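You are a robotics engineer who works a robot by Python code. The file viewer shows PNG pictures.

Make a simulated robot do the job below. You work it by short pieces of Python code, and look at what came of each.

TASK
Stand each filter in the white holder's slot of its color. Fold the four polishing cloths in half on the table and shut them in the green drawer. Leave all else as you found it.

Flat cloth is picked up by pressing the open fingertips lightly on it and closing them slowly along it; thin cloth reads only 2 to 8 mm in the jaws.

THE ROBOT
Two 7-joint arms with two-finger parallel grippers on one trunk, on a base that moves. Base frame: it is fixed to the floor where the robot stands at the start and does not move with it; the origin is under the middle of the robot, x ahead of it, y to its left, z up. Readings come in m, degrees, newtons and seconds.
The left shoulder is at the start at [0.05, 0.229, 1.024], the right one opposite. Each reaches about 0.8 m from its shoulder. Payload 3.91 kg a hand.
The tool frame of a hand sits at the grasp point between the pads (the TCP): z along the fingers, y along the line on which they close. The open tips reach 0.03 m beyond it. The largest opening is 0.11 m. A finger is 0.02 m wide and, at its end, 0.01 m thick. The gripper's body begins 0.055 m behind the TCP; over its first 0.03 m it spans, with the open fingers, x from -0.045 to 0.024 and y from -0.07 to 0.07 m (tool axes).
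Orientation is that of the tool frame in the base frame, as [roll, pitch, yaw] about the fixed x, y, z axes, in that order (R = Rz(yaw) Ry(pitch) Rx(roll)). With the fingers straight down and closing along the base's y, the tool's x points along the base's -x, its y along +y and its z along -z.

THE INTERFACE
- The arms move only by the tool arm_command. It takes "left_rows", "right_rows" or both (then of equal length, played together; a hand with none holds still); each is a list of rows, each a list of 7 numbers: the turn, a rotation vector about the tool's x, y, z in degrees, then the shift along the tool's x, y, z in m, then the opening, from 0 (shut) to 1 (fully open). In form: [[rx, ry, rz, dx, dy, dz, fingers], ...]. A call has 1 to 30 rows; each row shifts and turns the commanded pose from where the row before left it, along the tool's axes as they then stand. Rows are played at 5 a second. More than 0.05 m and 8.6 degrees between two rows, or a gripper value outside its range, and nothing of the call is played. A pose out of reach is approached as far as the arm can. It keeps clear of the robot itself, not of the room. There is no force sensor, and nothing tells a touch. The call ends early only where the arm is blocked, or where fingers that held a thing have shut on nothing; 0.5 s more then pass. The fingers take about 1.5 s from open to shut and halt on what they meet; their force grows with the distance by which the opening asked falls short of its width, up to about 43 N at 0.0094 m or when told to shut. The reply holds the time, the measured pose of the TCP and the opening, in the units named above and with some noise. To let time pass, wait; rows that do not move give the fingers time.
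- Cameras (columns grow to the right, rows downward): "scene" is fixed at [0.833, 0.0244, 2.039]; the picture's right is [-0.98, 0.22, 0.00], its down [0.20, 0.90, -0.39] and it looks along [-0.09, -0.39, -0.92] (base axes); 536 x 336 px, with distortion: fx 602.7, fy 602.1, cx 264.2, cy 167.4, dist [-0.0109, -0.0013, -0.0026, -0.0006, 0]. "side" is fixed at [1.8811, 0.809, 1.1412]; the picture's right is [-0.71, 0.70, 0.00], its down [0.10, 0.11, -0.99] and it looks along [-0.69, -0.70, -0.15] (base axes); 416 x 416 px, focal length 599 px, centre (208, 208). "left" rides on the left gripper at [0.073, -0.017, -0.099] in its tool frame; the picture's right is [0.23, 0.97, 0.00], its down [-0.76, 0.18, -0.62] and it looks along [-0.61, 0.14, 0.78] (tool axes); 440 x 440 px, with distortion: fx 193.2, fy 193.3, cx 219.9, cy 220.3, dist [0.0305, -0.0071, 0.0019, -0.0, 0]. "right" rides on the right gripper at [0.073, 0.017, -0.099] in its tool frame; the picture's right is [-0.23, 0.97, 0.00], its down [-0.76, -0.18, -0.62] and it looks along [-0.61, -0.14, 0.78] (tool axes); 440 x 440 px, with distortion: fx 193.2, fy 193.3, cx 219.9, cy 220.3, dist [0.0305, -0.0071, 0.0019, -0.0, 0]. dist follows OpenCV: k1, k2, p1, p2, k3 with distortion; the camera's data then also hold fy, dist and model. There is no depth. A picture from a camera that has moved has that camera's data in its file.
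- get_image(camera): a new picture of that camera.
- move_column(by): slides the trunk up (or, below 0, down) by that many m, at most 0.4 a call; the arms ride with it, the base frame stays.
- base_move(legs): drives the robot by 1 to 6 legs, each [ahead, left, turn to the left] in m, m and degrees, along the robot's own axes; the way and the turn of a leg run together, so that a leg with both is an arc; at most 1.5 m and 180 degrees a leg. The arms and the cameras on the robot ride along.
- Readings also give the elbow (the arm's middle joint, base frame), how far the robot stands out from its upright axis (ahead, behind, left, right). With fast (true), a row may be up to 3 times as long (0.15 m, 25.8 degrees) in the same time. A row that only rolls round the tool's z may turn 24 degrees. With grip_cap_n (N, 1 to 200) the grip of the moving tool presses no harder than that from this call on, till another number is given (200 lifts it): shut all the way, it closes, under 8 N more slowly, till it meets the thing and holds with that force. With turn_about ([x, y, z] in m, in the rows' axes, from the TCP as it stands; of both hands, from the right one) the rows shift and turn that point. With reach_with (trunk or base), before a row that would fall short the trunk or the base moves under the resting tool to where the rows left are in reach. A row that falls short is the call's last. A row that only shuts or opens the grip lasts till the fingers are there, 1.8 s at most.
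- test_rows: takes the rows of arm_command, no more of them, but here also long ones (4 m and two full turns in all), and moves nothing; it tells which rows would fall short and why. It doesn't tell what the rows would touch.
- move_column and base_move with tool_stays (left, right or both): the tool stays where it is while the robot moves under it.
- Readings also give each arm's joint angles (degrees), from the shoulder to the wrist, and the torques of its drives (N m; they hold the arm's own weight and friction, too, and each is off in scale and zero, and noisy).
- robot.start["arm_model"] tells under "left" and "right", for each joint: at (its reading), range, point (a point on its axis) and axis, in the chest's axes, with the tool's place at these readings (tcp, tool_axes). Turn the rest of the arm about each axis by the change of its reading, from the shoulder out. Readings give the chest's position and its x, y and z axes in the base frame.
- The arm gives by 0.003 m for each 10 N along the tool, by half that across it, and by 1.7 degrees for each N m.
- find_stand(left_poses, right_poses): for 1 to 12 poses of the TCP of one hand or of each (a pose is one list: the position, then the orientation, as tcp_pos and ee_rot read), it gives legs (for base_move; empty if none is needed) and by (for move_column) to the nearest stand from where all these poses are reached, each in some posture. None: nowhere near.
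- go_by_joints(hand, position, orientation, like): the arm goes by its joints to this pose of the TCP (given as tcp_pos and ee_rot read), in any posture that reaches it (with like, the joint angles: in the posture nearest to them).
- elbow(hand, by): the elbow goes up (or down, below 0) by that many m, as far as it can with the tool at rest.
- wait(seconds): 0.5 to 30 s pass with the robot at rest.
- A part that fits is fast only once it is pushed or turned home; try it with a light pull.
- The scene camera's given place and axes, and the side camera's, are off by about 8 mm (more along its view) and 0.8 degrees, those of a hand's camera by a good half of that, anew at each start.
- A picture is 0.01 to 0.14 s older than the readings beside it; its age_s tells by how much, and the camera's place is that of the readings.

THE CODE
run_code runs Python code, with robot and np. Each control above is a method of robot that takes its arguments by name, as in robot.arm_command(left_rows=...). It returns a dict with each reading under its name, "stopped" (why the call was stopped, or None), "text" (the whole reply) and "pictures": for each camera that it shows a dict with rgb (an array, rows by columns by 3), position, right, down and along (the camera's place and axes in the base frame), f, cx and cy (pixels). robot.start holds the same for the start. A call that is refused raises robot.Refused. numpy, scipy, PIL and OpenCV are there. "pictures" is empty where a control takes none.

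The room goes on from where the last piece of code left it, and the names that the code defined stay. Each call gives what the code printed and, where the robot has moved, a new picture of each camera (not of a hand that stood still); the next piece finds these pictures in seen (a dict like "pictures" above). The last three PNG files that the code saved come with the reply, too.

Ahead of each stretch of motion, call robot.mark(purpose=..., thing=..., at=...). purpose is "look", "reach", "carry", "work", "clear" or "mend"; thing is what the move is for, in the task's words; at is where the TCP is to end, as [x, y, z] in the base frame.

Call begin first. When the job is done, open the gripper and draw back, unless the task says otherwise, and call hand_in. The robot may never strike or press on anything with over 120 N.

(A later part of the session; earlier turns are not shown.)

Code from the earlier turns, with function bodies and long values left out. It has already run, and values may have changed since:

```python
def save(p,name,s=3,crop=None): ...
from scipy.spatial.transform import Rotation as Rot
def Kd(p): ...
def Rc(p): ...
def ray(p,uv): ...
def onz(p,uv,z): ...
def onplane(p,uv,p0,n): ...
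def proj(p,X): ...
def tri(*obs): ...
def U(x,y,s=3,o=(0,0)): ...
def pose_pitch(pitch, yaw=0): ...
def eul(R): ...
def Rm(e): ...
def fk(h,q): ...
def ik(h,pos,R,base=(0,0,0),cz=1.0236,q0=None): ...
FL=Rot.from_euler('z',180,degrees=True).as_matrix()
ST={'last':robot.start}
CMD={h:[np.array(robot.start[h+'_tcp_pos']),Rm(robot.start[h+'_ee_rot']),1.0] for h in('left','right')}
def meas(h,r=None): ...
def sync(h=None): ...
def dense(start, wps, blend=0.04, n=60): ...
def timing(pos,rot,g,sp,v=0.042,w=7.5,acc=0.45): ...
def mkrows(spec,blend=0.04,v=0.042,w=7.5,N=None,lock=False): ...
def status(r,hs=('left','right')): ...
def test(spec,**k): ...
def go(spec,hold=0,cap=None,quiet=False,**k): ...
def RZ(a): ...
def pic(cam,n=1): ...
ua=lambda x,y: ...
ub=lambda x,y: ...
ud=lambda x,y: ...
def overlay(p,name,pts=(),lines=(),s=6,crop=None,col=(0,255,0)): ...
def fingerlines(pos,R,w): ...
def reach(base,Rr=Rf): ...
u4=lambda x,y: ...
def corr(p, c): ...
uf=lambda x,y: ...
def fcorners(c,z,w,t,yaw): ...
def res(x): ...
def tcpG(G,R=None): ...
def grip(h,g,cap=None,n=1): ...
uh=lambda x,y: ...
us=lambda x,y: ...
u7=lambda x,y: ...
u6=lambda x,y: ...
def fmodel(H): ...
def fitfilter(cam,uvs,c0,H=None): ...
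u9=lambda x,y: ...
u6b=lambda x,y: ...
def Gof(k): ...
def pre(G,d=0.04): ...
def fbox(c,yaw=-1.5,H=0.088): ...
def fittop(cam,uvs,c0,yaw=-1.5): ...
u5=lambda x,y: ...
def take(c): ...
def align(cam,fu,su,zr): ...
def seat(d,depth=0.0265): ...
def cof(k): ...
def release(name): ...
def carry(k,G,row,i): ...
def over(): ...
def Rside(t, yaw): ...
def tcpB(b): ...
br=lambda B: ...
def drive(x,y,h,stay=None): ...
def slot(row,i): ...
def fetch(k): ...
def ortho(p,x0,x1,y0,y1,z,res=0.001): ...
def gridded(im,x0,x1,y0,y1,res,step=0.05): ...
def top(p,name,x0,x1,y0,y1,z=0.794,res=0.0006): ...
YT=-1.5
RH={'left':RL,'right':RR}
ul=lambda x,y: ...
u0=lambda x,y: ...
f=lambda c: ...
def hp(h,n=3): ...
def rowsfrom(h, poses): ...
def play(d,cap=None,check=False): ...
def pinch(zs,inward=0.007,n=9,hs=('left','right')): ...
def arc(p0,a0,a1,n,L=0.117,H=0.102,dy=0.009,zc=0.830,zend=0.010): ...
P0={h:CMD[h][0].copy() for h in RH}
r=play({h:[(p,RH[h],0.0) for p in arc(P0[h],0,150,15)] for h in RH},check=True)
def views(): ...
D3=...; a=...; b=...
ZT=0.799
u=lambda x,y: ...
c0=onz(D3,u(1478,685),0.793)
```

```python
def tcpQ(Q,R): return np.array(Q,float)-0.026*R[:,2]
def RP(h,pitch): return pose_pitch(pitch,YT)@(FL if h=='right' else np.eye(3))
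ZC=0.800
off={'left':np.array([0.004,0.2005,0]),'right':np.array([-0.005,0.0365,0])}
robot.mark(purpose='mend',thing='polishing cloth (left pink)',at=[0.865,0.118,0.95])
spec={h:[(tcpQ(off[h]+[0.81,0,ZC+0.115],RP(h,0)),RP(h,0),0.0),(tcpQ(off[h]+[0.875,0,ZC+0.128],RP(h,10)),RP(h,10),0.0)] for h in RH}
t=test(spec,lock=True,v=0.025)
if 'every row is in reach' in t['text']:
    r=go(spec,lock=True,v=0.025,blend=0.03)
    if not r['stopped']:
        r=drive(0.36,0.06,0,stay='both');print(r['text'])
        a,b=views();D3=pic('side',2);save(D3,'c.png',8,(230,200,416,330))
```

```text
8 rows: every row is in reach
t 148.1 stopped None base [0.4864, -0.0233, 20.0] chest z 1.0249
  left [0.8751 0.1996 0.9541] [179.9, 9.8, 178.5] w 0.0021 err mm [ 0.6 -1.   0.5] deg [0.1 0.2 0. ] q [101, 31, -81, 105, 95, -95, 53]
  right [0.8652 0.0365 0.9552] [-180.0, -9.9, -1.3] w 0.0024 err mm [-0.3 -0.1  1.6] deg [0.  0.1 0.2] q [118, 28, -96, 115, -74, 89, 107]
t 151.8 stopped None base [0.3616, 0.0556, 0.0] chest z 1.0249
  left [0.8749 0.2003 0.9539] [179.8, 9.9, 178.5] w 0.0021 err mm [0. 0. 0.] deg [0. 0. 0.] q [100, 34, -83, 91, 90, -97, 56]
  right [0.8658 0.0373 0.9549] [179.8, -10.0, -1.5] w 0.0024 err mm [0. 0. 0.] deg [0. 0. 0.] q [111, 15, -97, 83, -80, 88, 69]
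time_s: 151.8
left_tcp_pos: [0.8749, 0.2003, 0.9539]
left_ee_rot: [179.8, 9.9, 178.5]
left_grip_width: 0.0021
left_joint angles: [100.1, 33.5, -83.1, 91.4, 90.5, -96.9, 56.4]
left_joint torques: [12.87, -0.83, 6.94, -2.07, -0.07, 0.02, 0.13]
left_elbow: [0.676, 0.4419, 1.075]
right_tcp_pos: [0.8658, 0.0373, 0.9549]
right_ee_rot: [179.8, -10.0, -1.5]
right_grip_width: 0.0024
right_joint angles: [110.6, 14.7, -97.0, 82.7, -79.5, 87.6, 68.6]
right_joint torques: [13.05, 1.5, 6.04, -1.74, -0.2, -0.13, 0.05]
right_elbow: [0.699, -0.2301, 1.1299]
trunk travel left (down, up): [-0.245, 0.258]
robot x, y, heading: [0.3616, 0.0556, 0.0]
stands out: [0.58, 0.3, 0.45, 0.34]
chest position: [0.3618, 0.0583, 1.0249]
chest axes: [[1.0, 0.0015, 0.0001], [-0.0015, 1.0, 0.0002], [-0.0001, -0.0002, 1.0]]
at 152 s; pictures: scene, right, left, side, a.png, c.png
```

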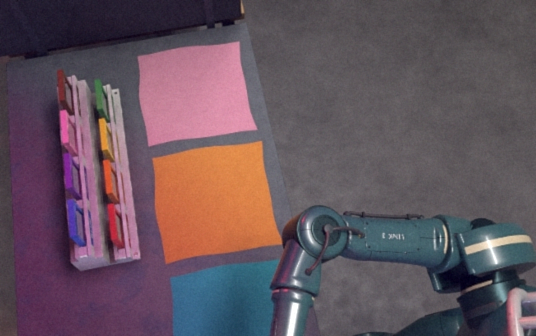

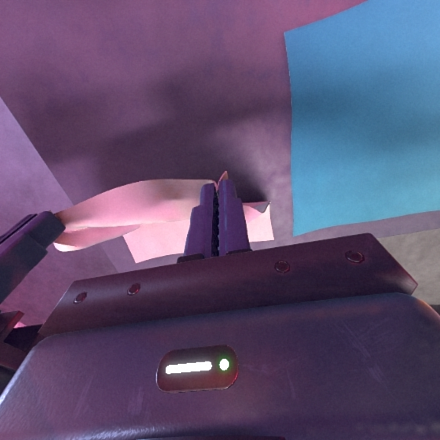

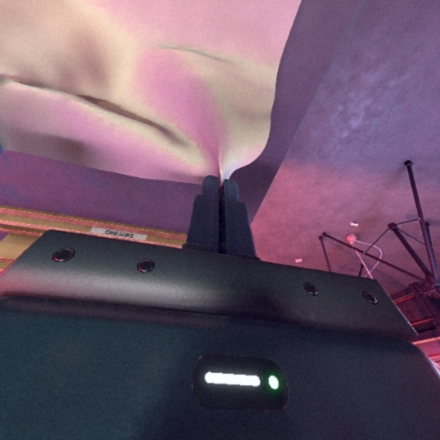

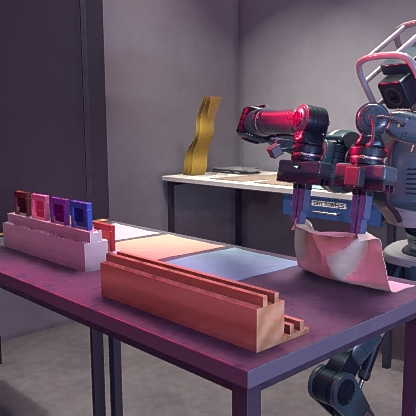

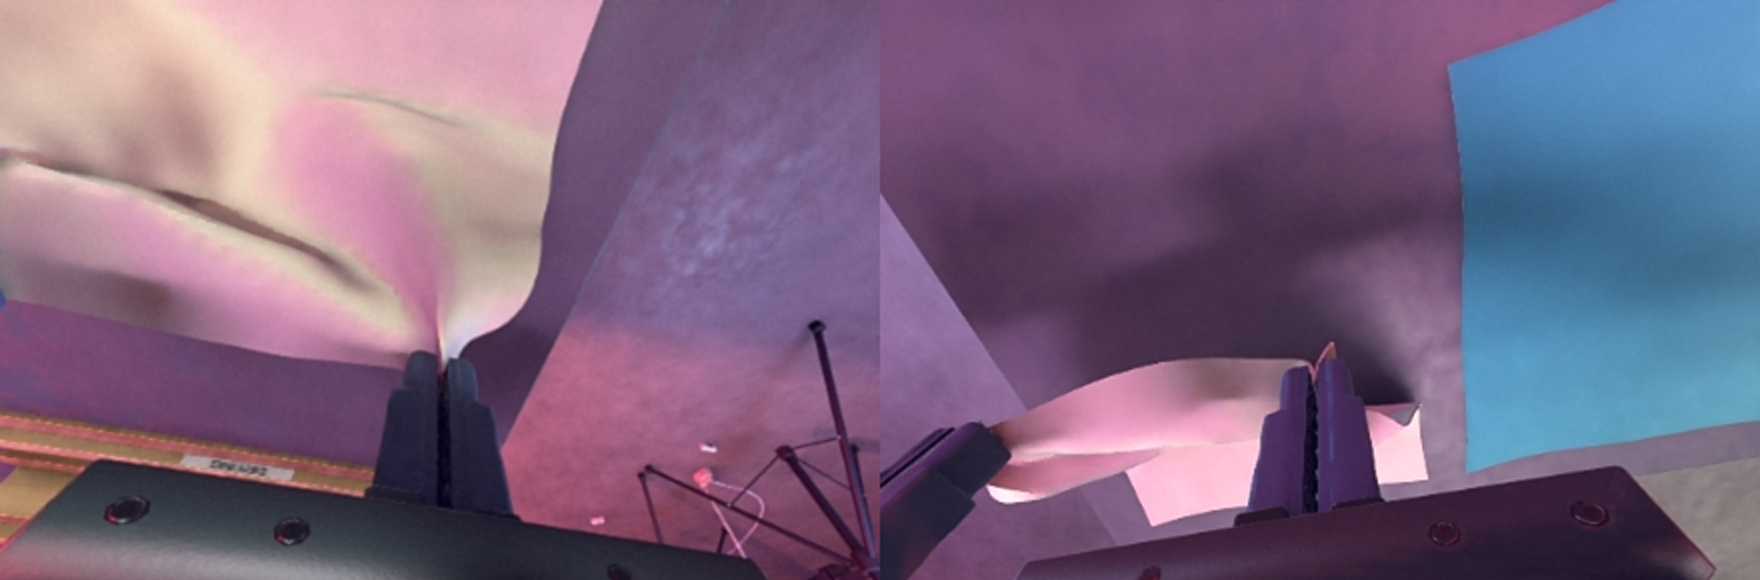

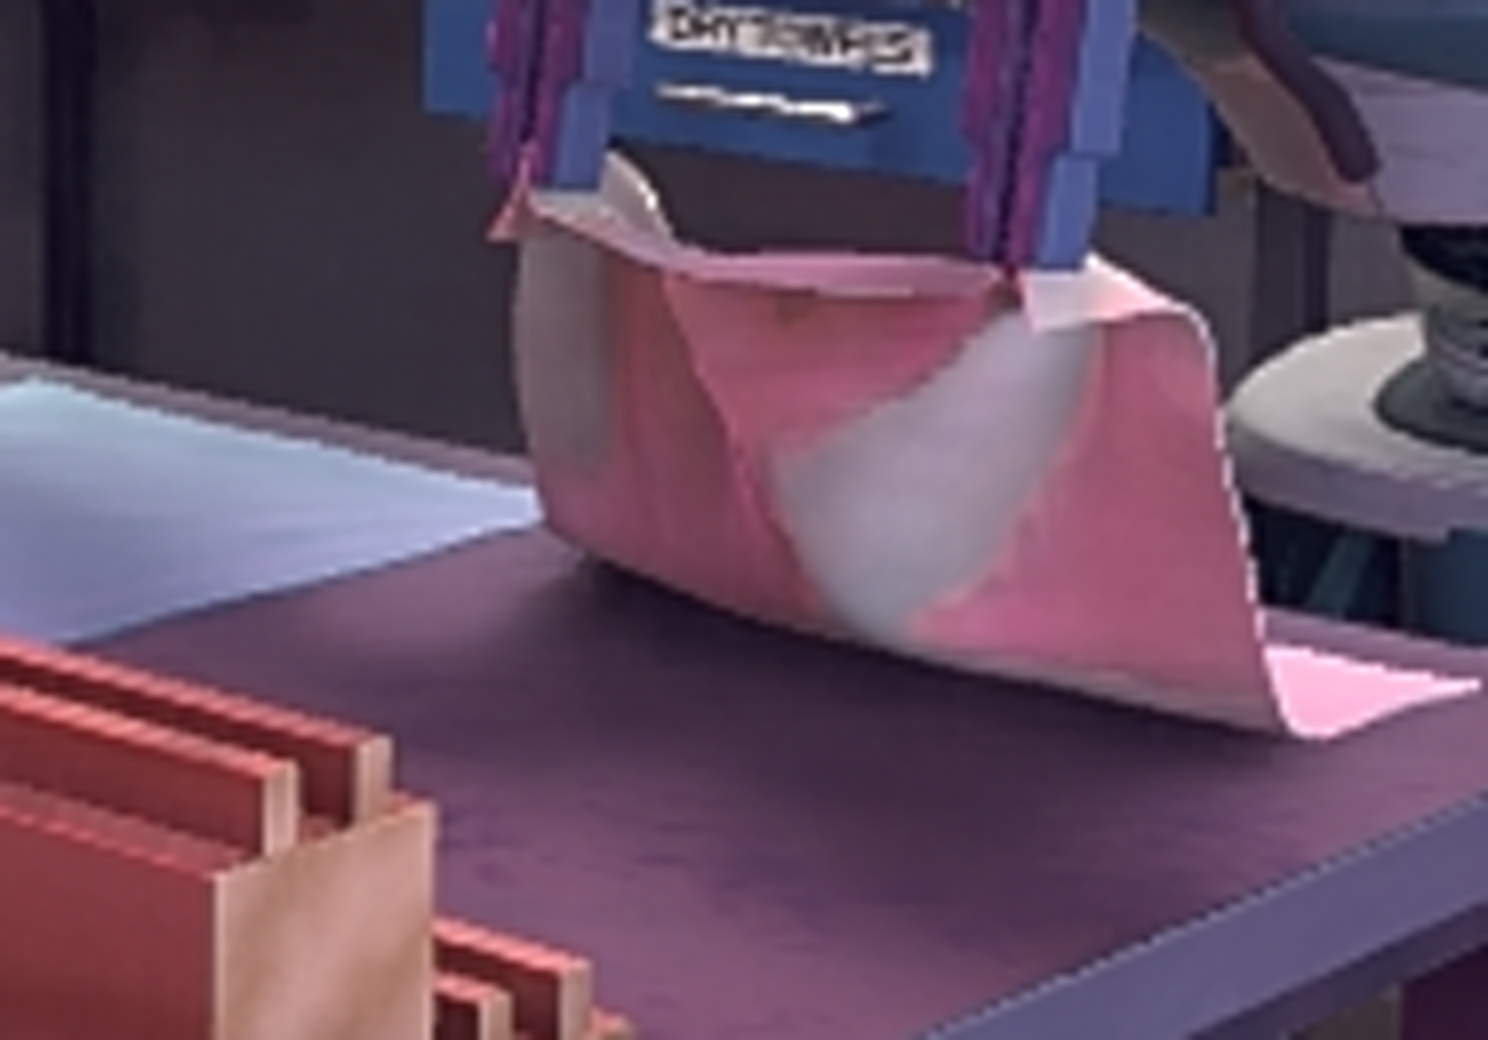

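```python
robot.mark(purpose='work',thing='polishing cloth (left pink)',at=[0.76,0.118,0.845])
off={'left':np.array([0.004,0.2015,0]),'right':np.array([-0.005,0.036,0])}
spec={h:[(tcpQ(off[h]+[0.872,0,ZC+0.095],RP(h,50)),RP(h,50),0.0),(tcpQ(off[h]+[0.84,0,ZC+0.085],RP(h,62)),RP(h,62),0.0),(tcpQ(off[h]+[0.805,0,ZC+0.055],RP(h,68)),RP(h,68),0.0)] for h in RH}
t=test(spec,lock=True,v=0.018,blend=0.012)
if 'every row is in reach' in t['text']:
    r=go(spec,lock=True,v=0.018,blend=0.012)
    a,b=views();D3=pic('side',2);save(D3,'c.png',8,(230,200,416,330));top(b,'b.png',0.66,0.96,-0.1,0.28,z=0.805,res=0.0004)
```

```text
13 rows: every row is in reach
t 154.9 stopped None base [0.3615, 0.0556, 0.0] chest z 1.0259
  left [0.7841 0.2013 0.8648] [180.0, 67.9, 178.3] w 0.0021 err mm [-0.8 -0.8  0.1] deg [ 0.   0.1 -0.2] q [80, 48, -104, 143, 1, -93, 99]
  right [0.7753 0.0371 0.8645] [179.7, -68.1, -0.9] w 0.0024 err mm [-0.6  0.5 -0.2] deg [-0.1 -0.1  0.3] q [107, 5, -122, 130, -149, 102, 135]
at 155 s; pictures: scene, right, left, side, a.png, c.png, b.png
```

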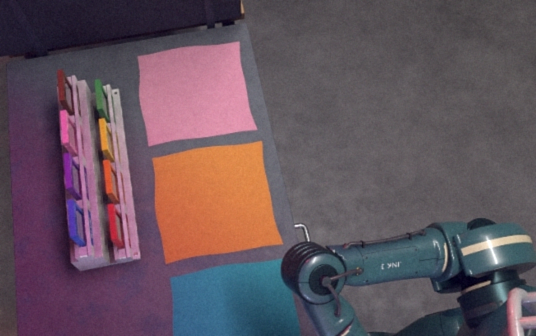

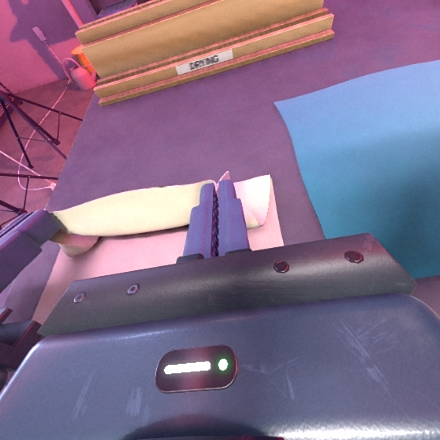

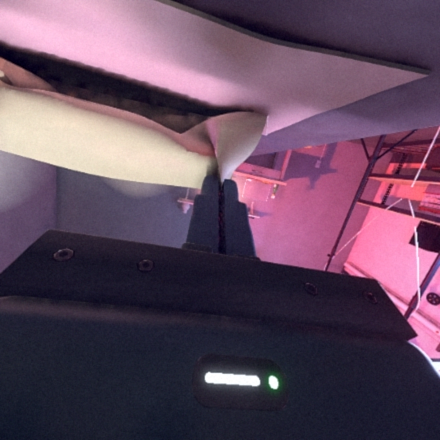

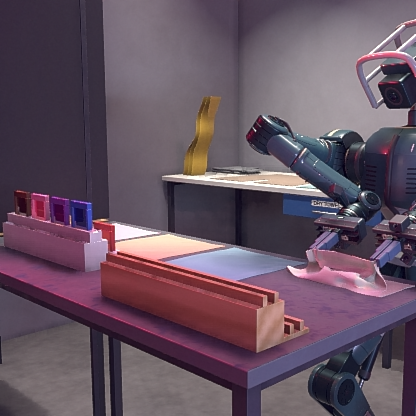

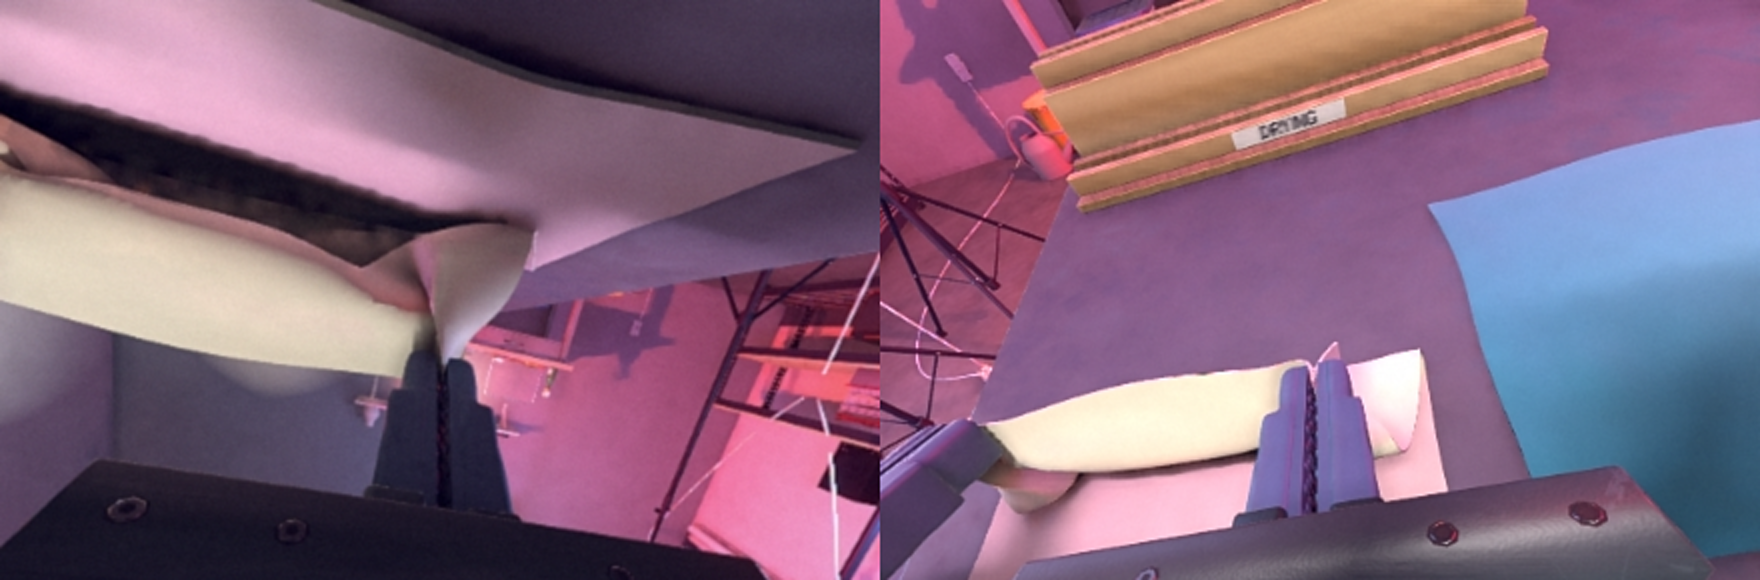

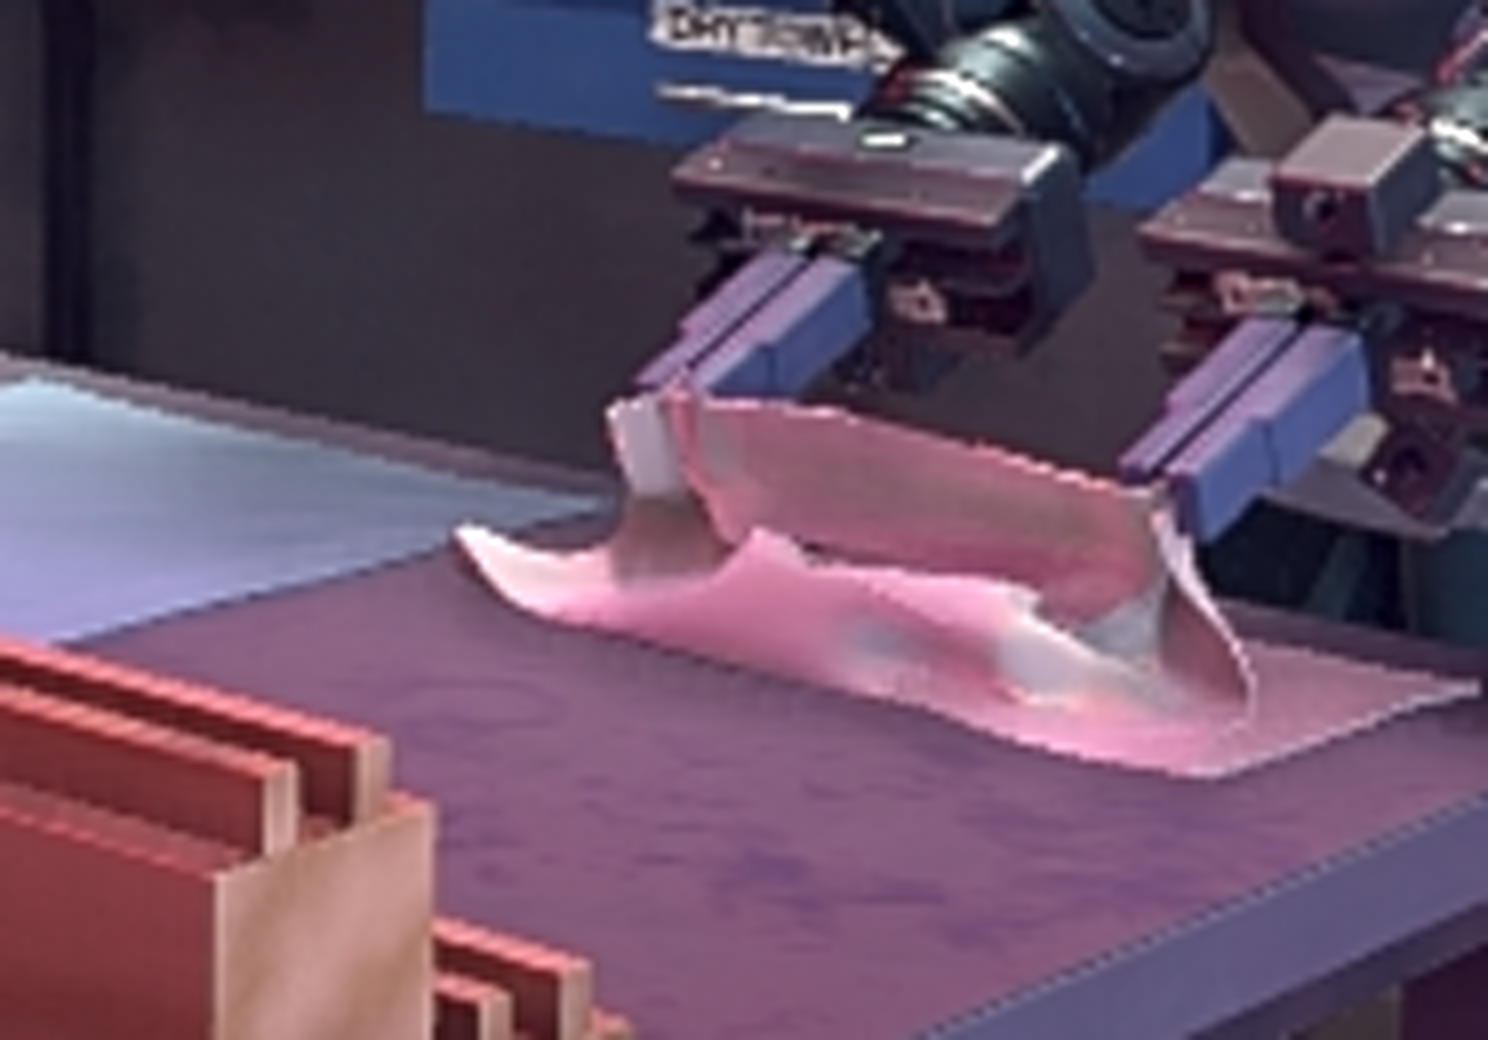

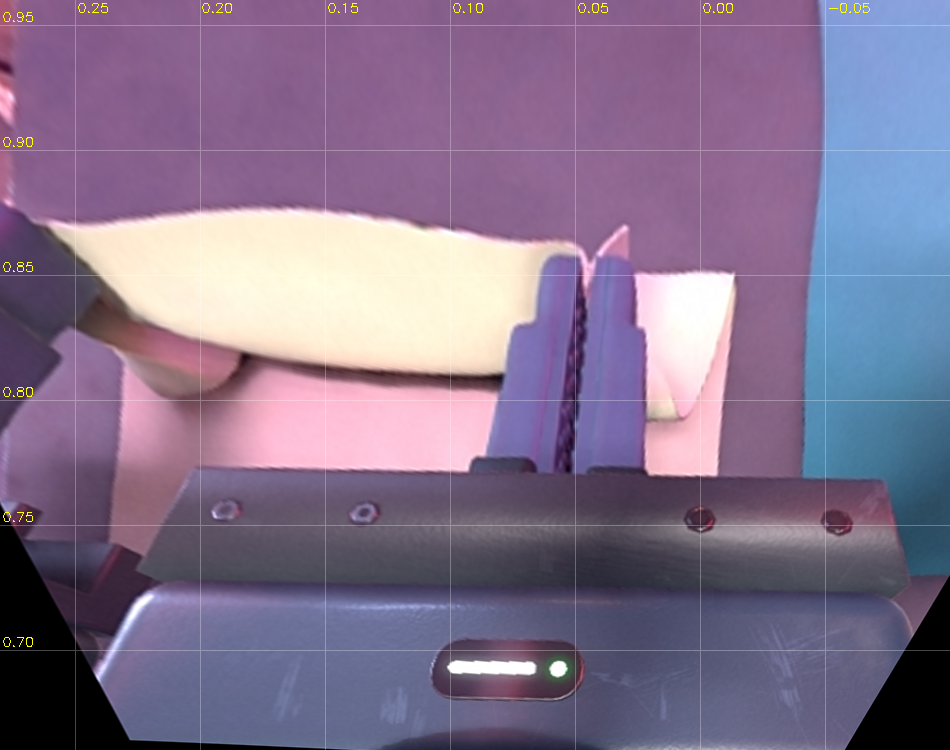

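```python
spec={h:[(tcpQ(off[h]+[0.772,0,ZC+0.036],RP(h,68)),RP(h,68),0.0)] for h in RH}
t=test(spec,lock=True,v=0.012)
if 'every row is in reach' not in t['text']:
    r=robot.move_column(by=0.06,tool_stays='both');ST['last']=r;status(r);sync()
    t=test(spec,lock=True,v=0.012)
if 'every row is in reach' in t['text']:
    r=go(spec,lock=True,v=0.012)
    a,b=views();D3=pic('side',2);save(D3,'c.png',8,(230,200,416,330));top(b,'b.png',0.66,0.96,-0.1,0.28,z=0.805,res=0.0004)
```

```text
6 rows: left hand would fall short: row 3, 4, 6 (row 3: joint 4 at its end (1 is at the shoulder); short by 0.012 m and 0.0 degrees; the last pose is in reach with the trunk moved by 0.05 m; with reach_with the robot looks for a place from which the rows are in reach)
t 156.6 stopped None base [0.3615, 0.0556, 0.0] chest z 1.0839
  left [0.7841 0.202  0.8646] [179.8, 67.9, 178.0] w 0.0021 err mm [-0.8 -0.1 -0.1] deg [ 0.1  0.1 -0.3] q [74, 46, -112, 137, -10, -90, 104]
  right [0.7757 0.0372 0.8641] [179.5, -68.1, -0.7] w 0.0024 err mm [-0.2  0.6 -0.6] deg [-0.2 -0.1  0.3] q [100, 1, -130, 124, -155, 102, 140]
6 rows: every row is in reach
t 158.3 stopped None base [0.3615, 0.0556, 0.0] chest z 1.0839
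  left [0.7524 0.201  0.8458] [-179.4, 68.0, 179.1] w 0.0021 err mm [ 0.5 -1.1  0.1] deg [-0.2  0.   0. ] q [69, 45, -115, 140, -17, -96, 105]
  right [0.7424 0.0372 0.846 ] [179.5, -68.1, -1.1] w 0.0024 err mm [-0.5  0.6  0.3] deg [-0.2 -0.1 -0.1] q [95, -2, -131, 126, -156, 109, 143]
at 158 s; pictures: scene, right, left, side, a.png, c.png, b.png
```

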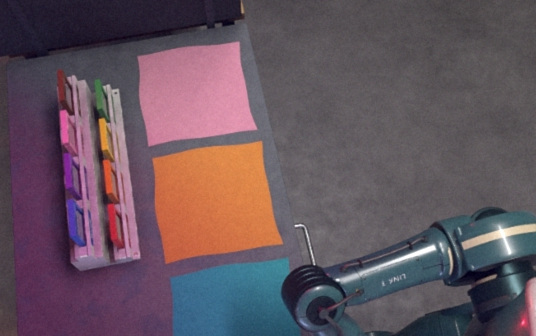

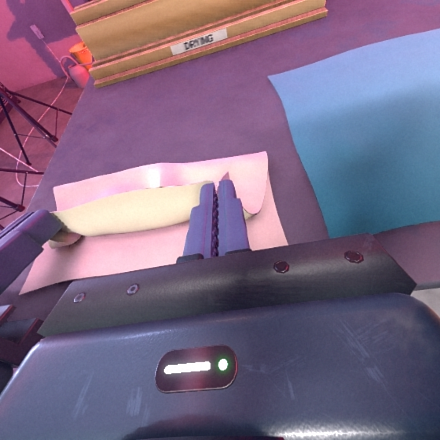

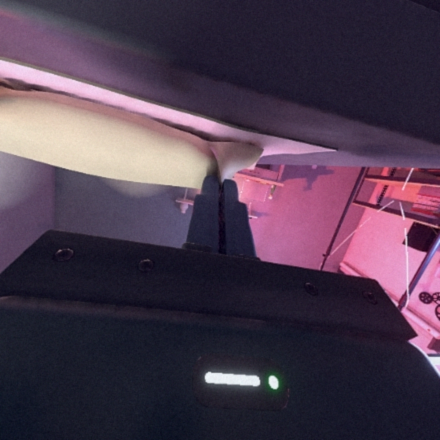

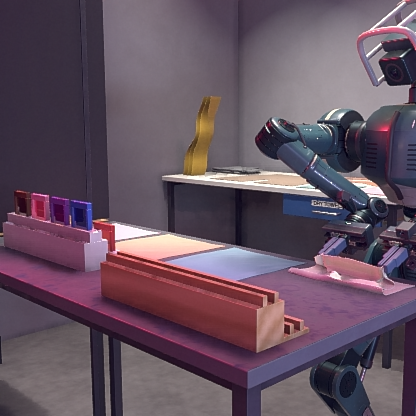

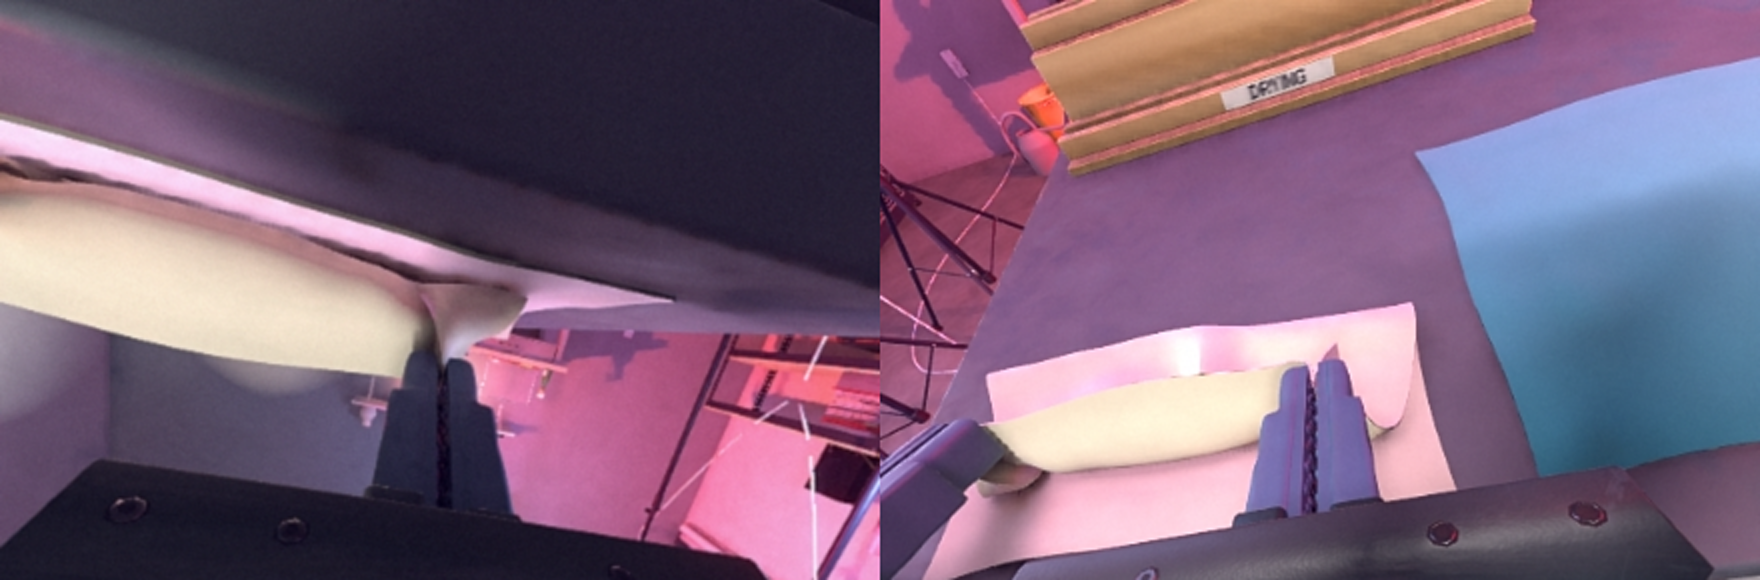

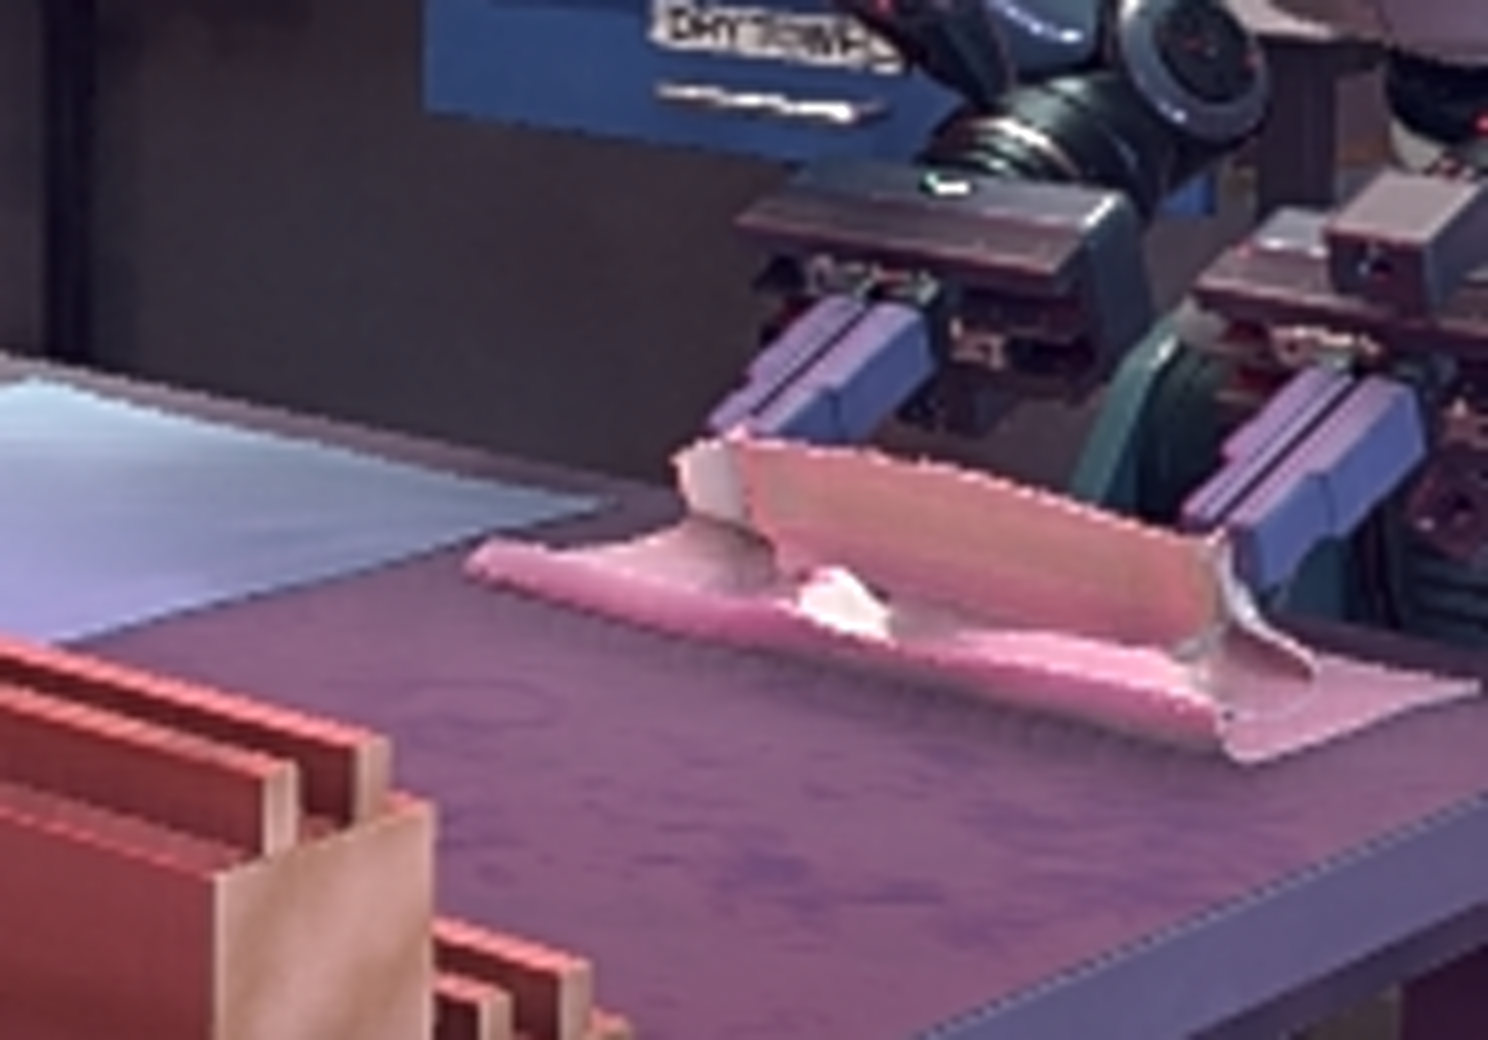

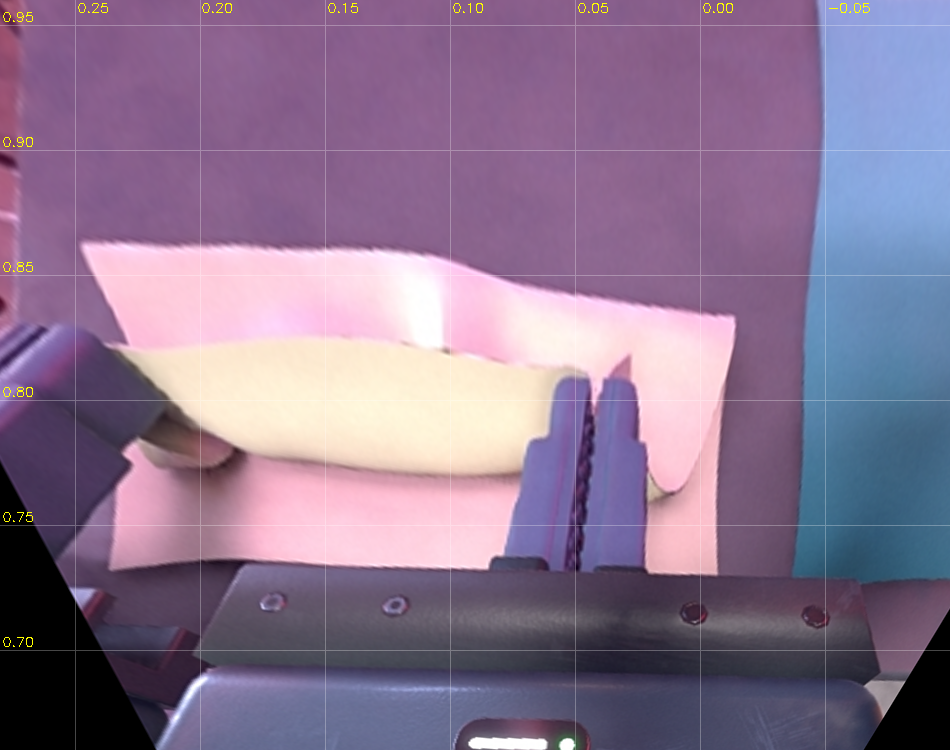

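```python
robot.mark(purpose='clear',thing='polishing cloth (left pink)',at=[0.76,0.118,0.94])
r=grip(['left','right'],0.3)
D3=pic('side',2);save(D3,'b.png',6,(230,200,416,330))
spec={h:[(CMD[h][0]+[-0.004,0,0.035],RP(h,52),0.3),(CMD[h][0]+[0.01,0,0.095],RP(h,20),0.4)] for h in RH}
t=test(spec,lock=True,v=0.025,blend=0.015)
if 'every row is in reach' in t['text']:
    r=go(spec,lock=True,v=0.025,blend=0.015)
    a,b=views();D3=pic('side',2);save(D3,'c.png',8,(230,200,416,330));top(b,'b.png',0.66,0.96,-0.1,0.28,z=0.803,res=0.0004)
```

```text
t 159.0 stopped None base [0.3615, 0.0556, 0.0] chest z 1.0839
  left [0.7524 0.2019 0.8455] [-179.4, 68.0, 179.6] w 0.0329 err mm [ 0.5 -0.2 -0.2] deg [-0.2  0.   0.5] q [68, 45, -114, 140, -17, -96, 106]
  right [0.7437 0.0364 0.8458] [-179.6, -67.9, -2.3] w 0.0333 err mm [ 0.8 -0.2  0.1] deg [ 0.2  0.1 -0.4] q [95, -2, -131, 126, -156, 109, 143]
9 rows: left hand would fall short: row 3 (row 3: joint 4 at its end (1 is at the shoulder); short by 0.009 m and 4.0 degrees; another posture of the arm reaches the last pose; with reach_with the robot looks for a place from which the rows are in reach)
at 159 s; pictures: scene, right, left, side, b.png
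```

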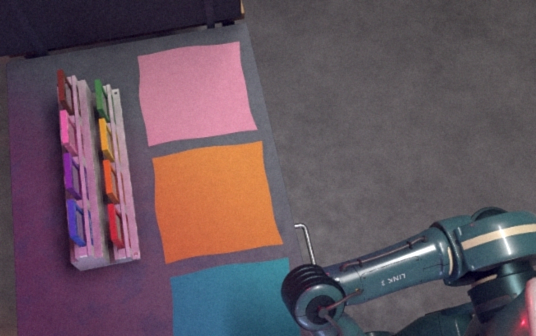

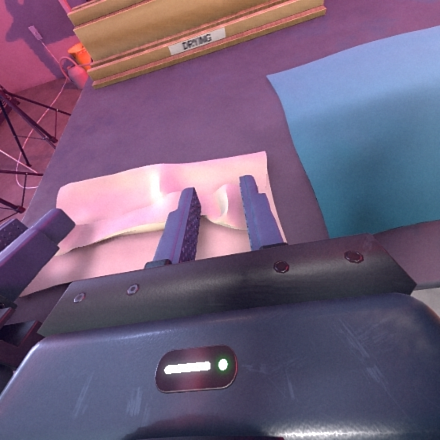

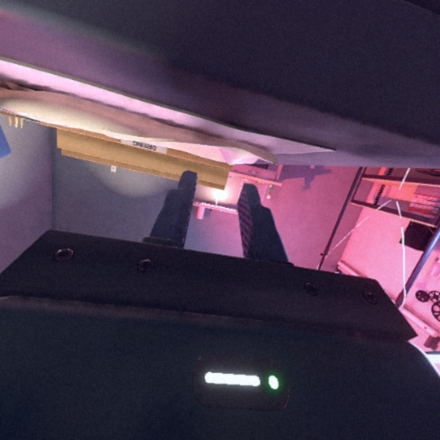

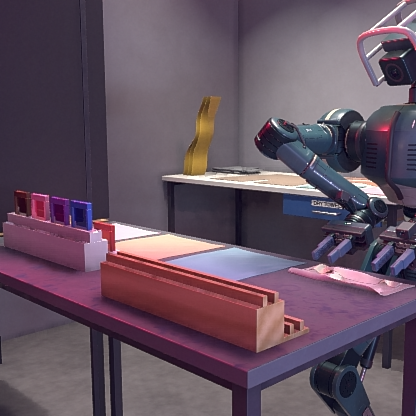

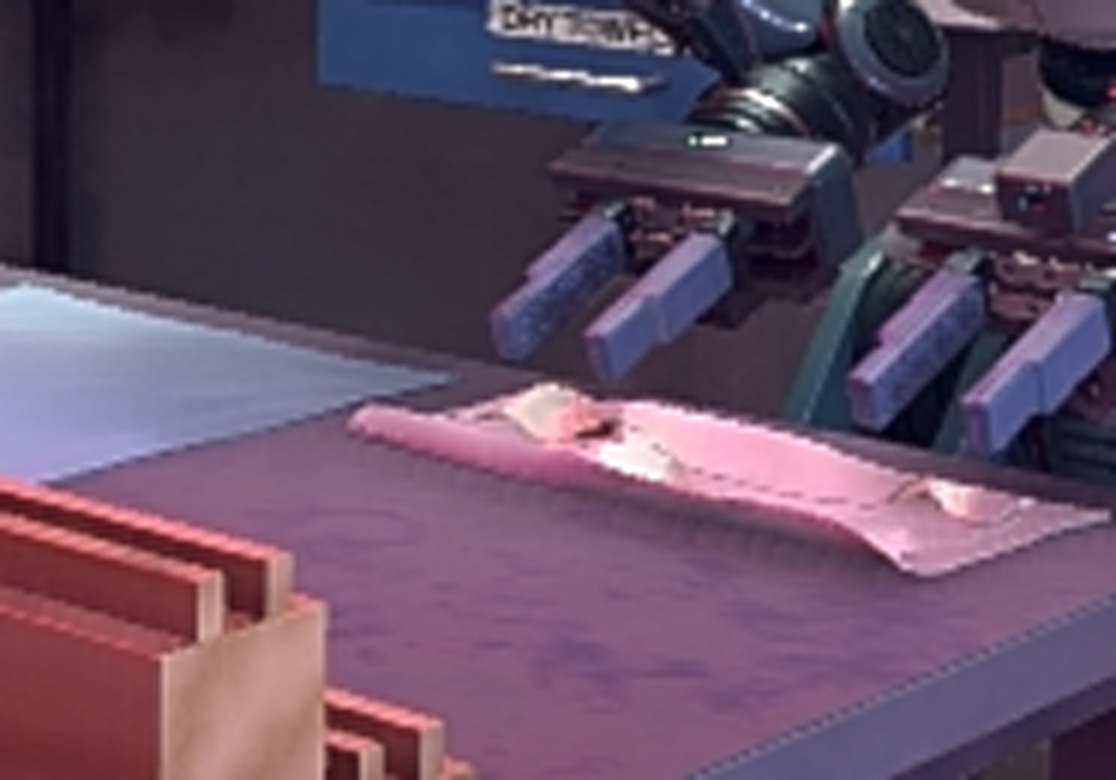

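```python
a=hp('left');b=hp('right');D3=pic('side',3)
save(b,'a.png',6,(10,130,310,310));save(a,'b.png',4,(0,40,380,220));save(D3,'c.png',11,(280,245,416,305))
```

```text
at 159 s; pictures: a.png, b.png, c.png
```

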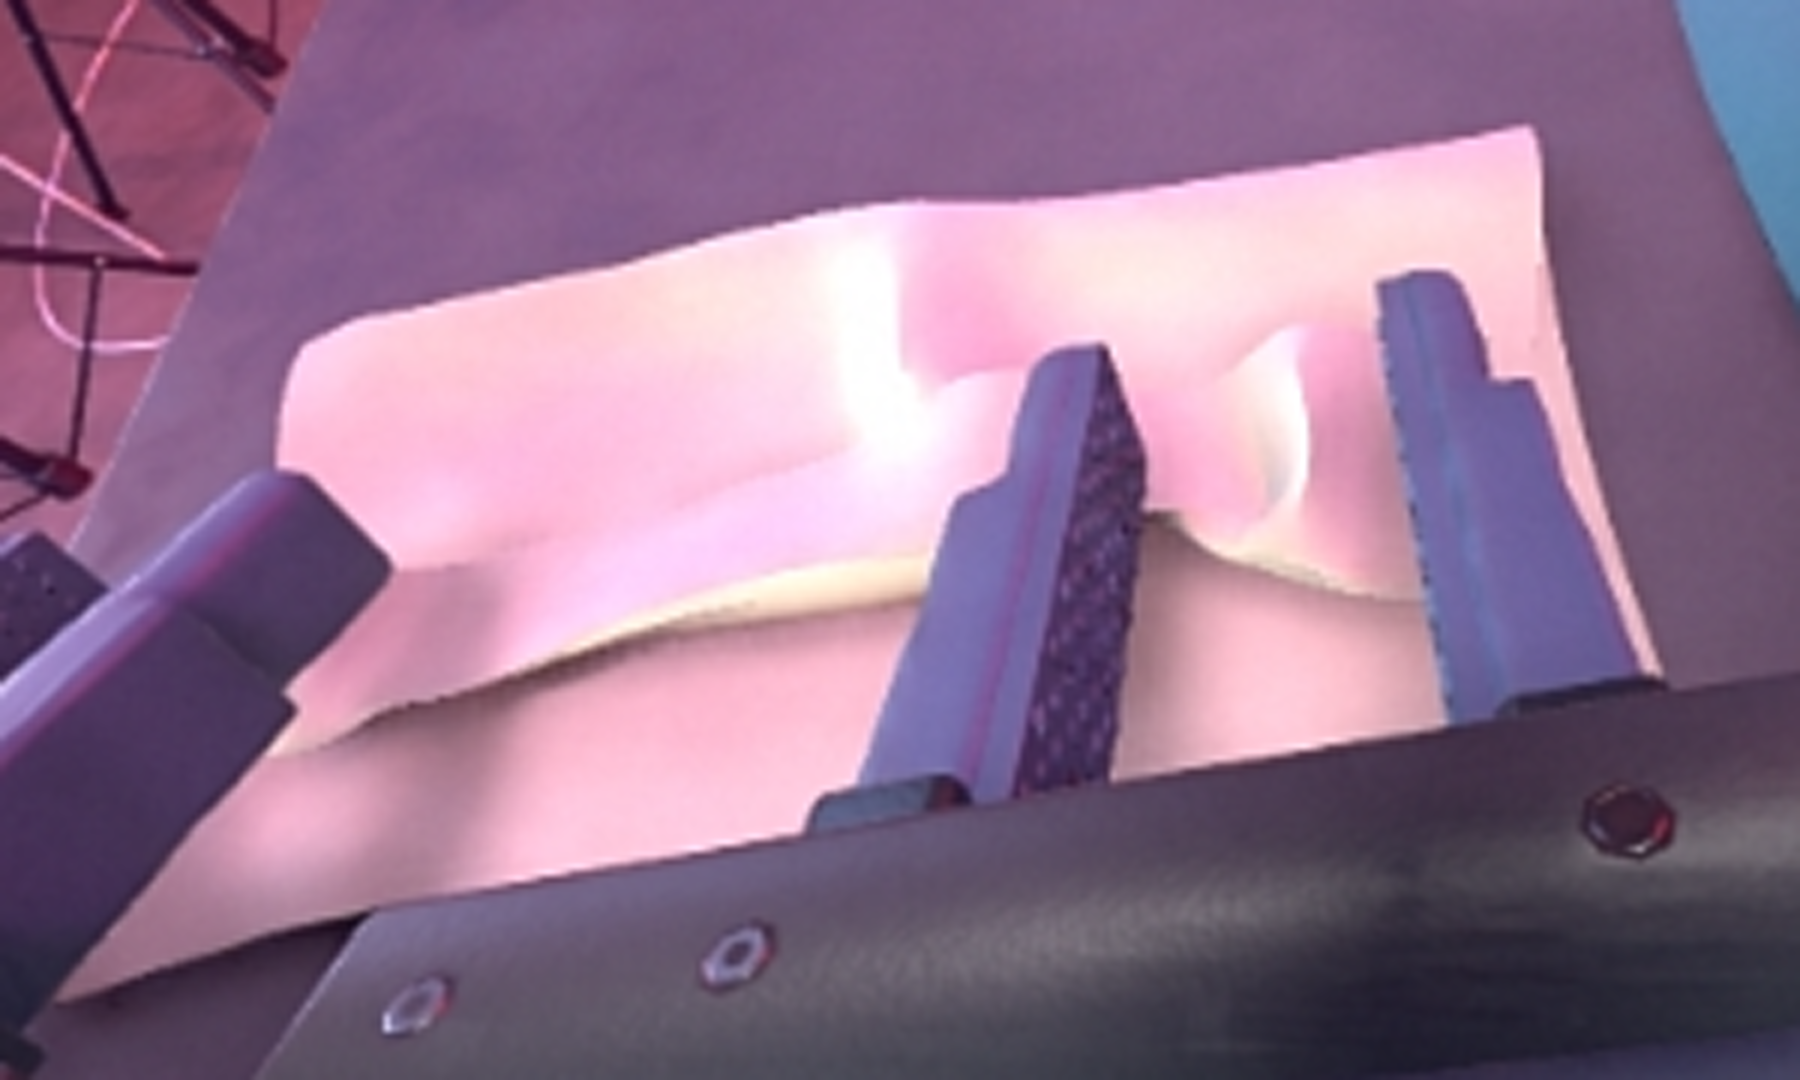

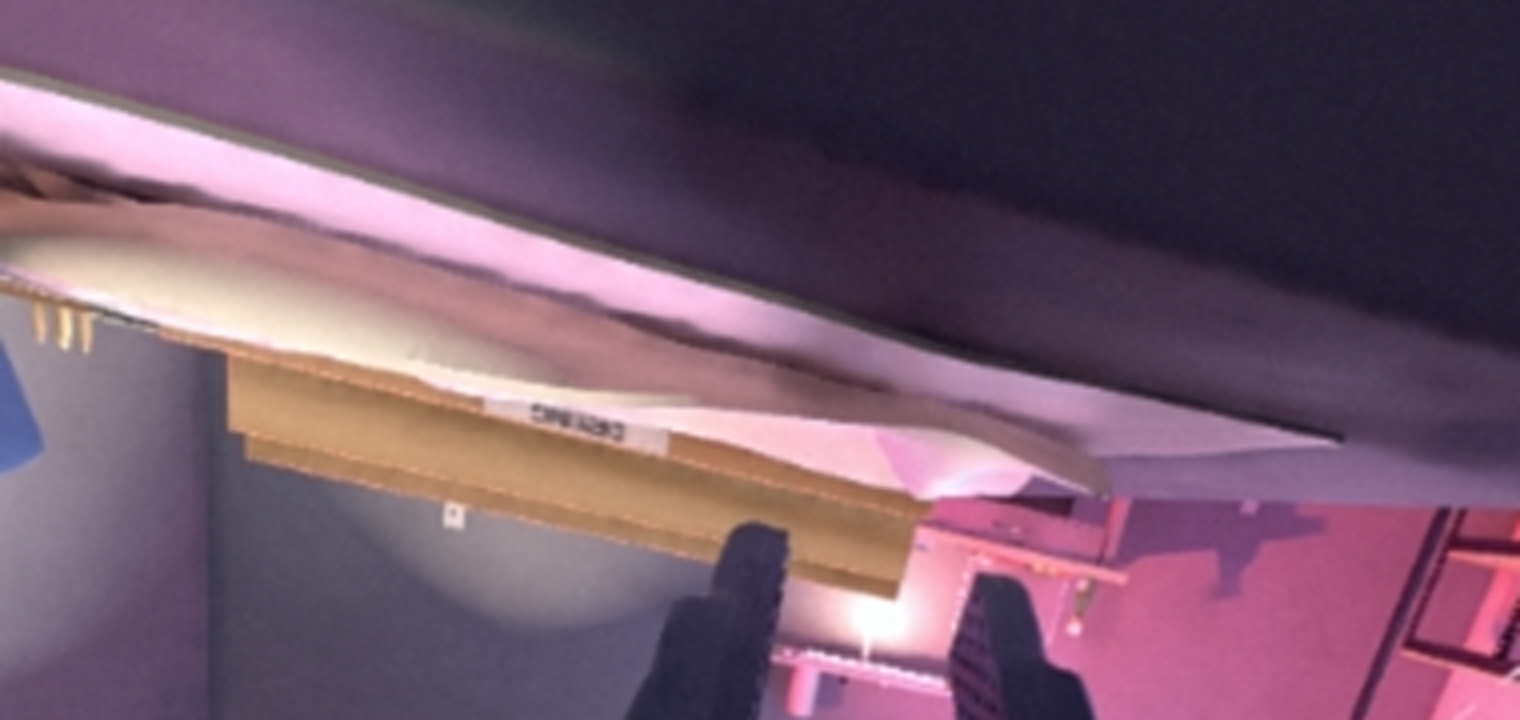

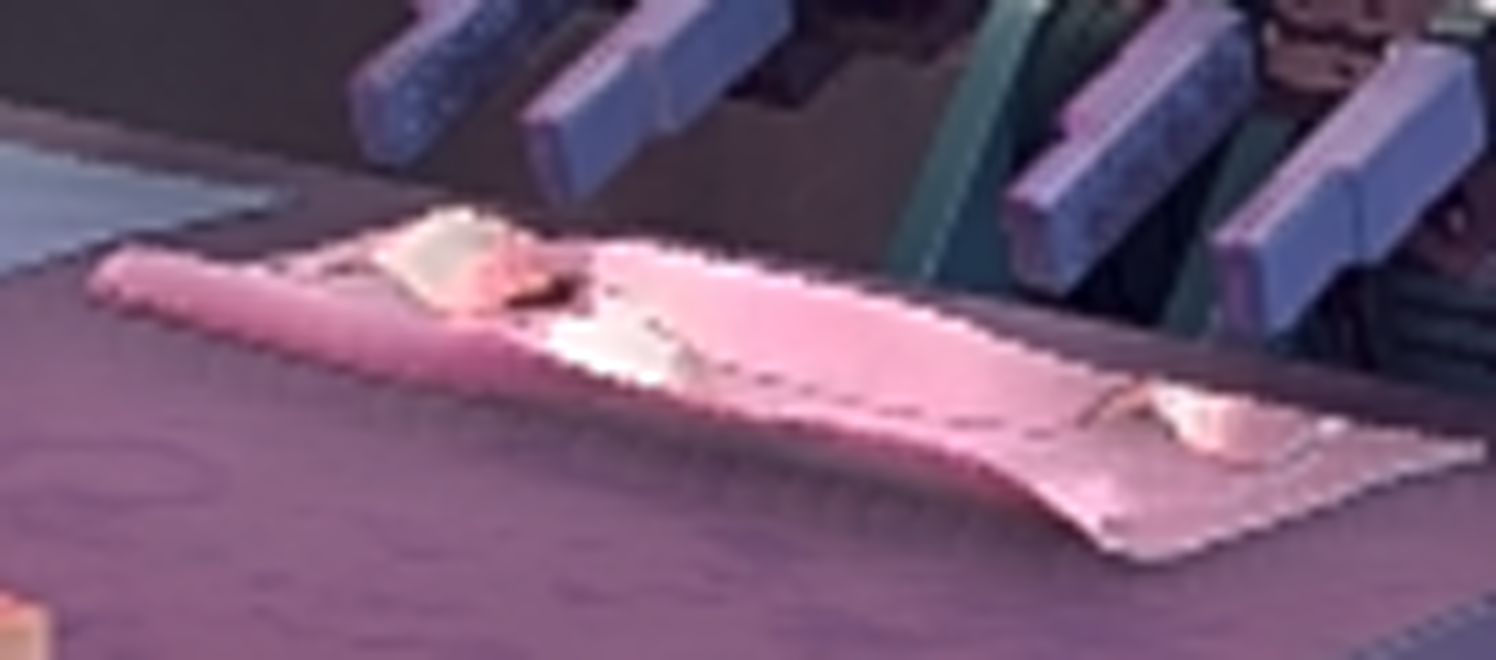

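```python
W1=0.040/0.11
near={'left':np.array([0.731,0.246]),'right':np.array([0.725,-0.007])}
def pinchpos(c,h,z): return np.array([c[0]+0.008,c[1]+(-0.029 if h=='left' else 0.029),z])
robot.mark(purpose='mend',thing='polishing cloth (left pink)',at=[0.736,0.12,0.827])
spec={h:[(CMD[h][0]+[0.018,0,0.03],RP(h,42),W1),(pinchpos(near[h],h,0.865),RP(h,0),W1)] for h in RH}
t=test(spec,lock=True,v=0.025,blend=0.015)
if 'every row is in reach' in t['text']:
    r=go(spec,lock=True,v=0.025,blend=0.015)
    a,b=views();top(a,'b.png',0.64,0.9,-0.06,0.32,z=0.7995,res=0.0004);top(b,'c.png',0.64,0.9,-0.1,0.28,z=0.7995,res=0.0004)
```

```text
12 rows: every row is in reach
t 161.9 stopped None base [0.3615, 0.0556, 0.0] chest z 1.0854
  left [0.7397 0.217  0.8653] [-179.8, -0.1, 178.7] w 0.0399 err mm [0.7 0.  0.3] deg [-0.2  0.1  0.2] q [85, 47, -90, 120, 85, -88, 72]
  right [0.7329 0.0218 0.8655] [-179.8, 0.1, -1.7] w 0.0403 err mm [-0.1 -0.2  0.5] deg [ 0.2  0.1 -0.2] q [99, 22, -105, 112, -87, 76, 90]
at 162 s; pictures: scene, right, left, side, a.png, b.png, c.png
```

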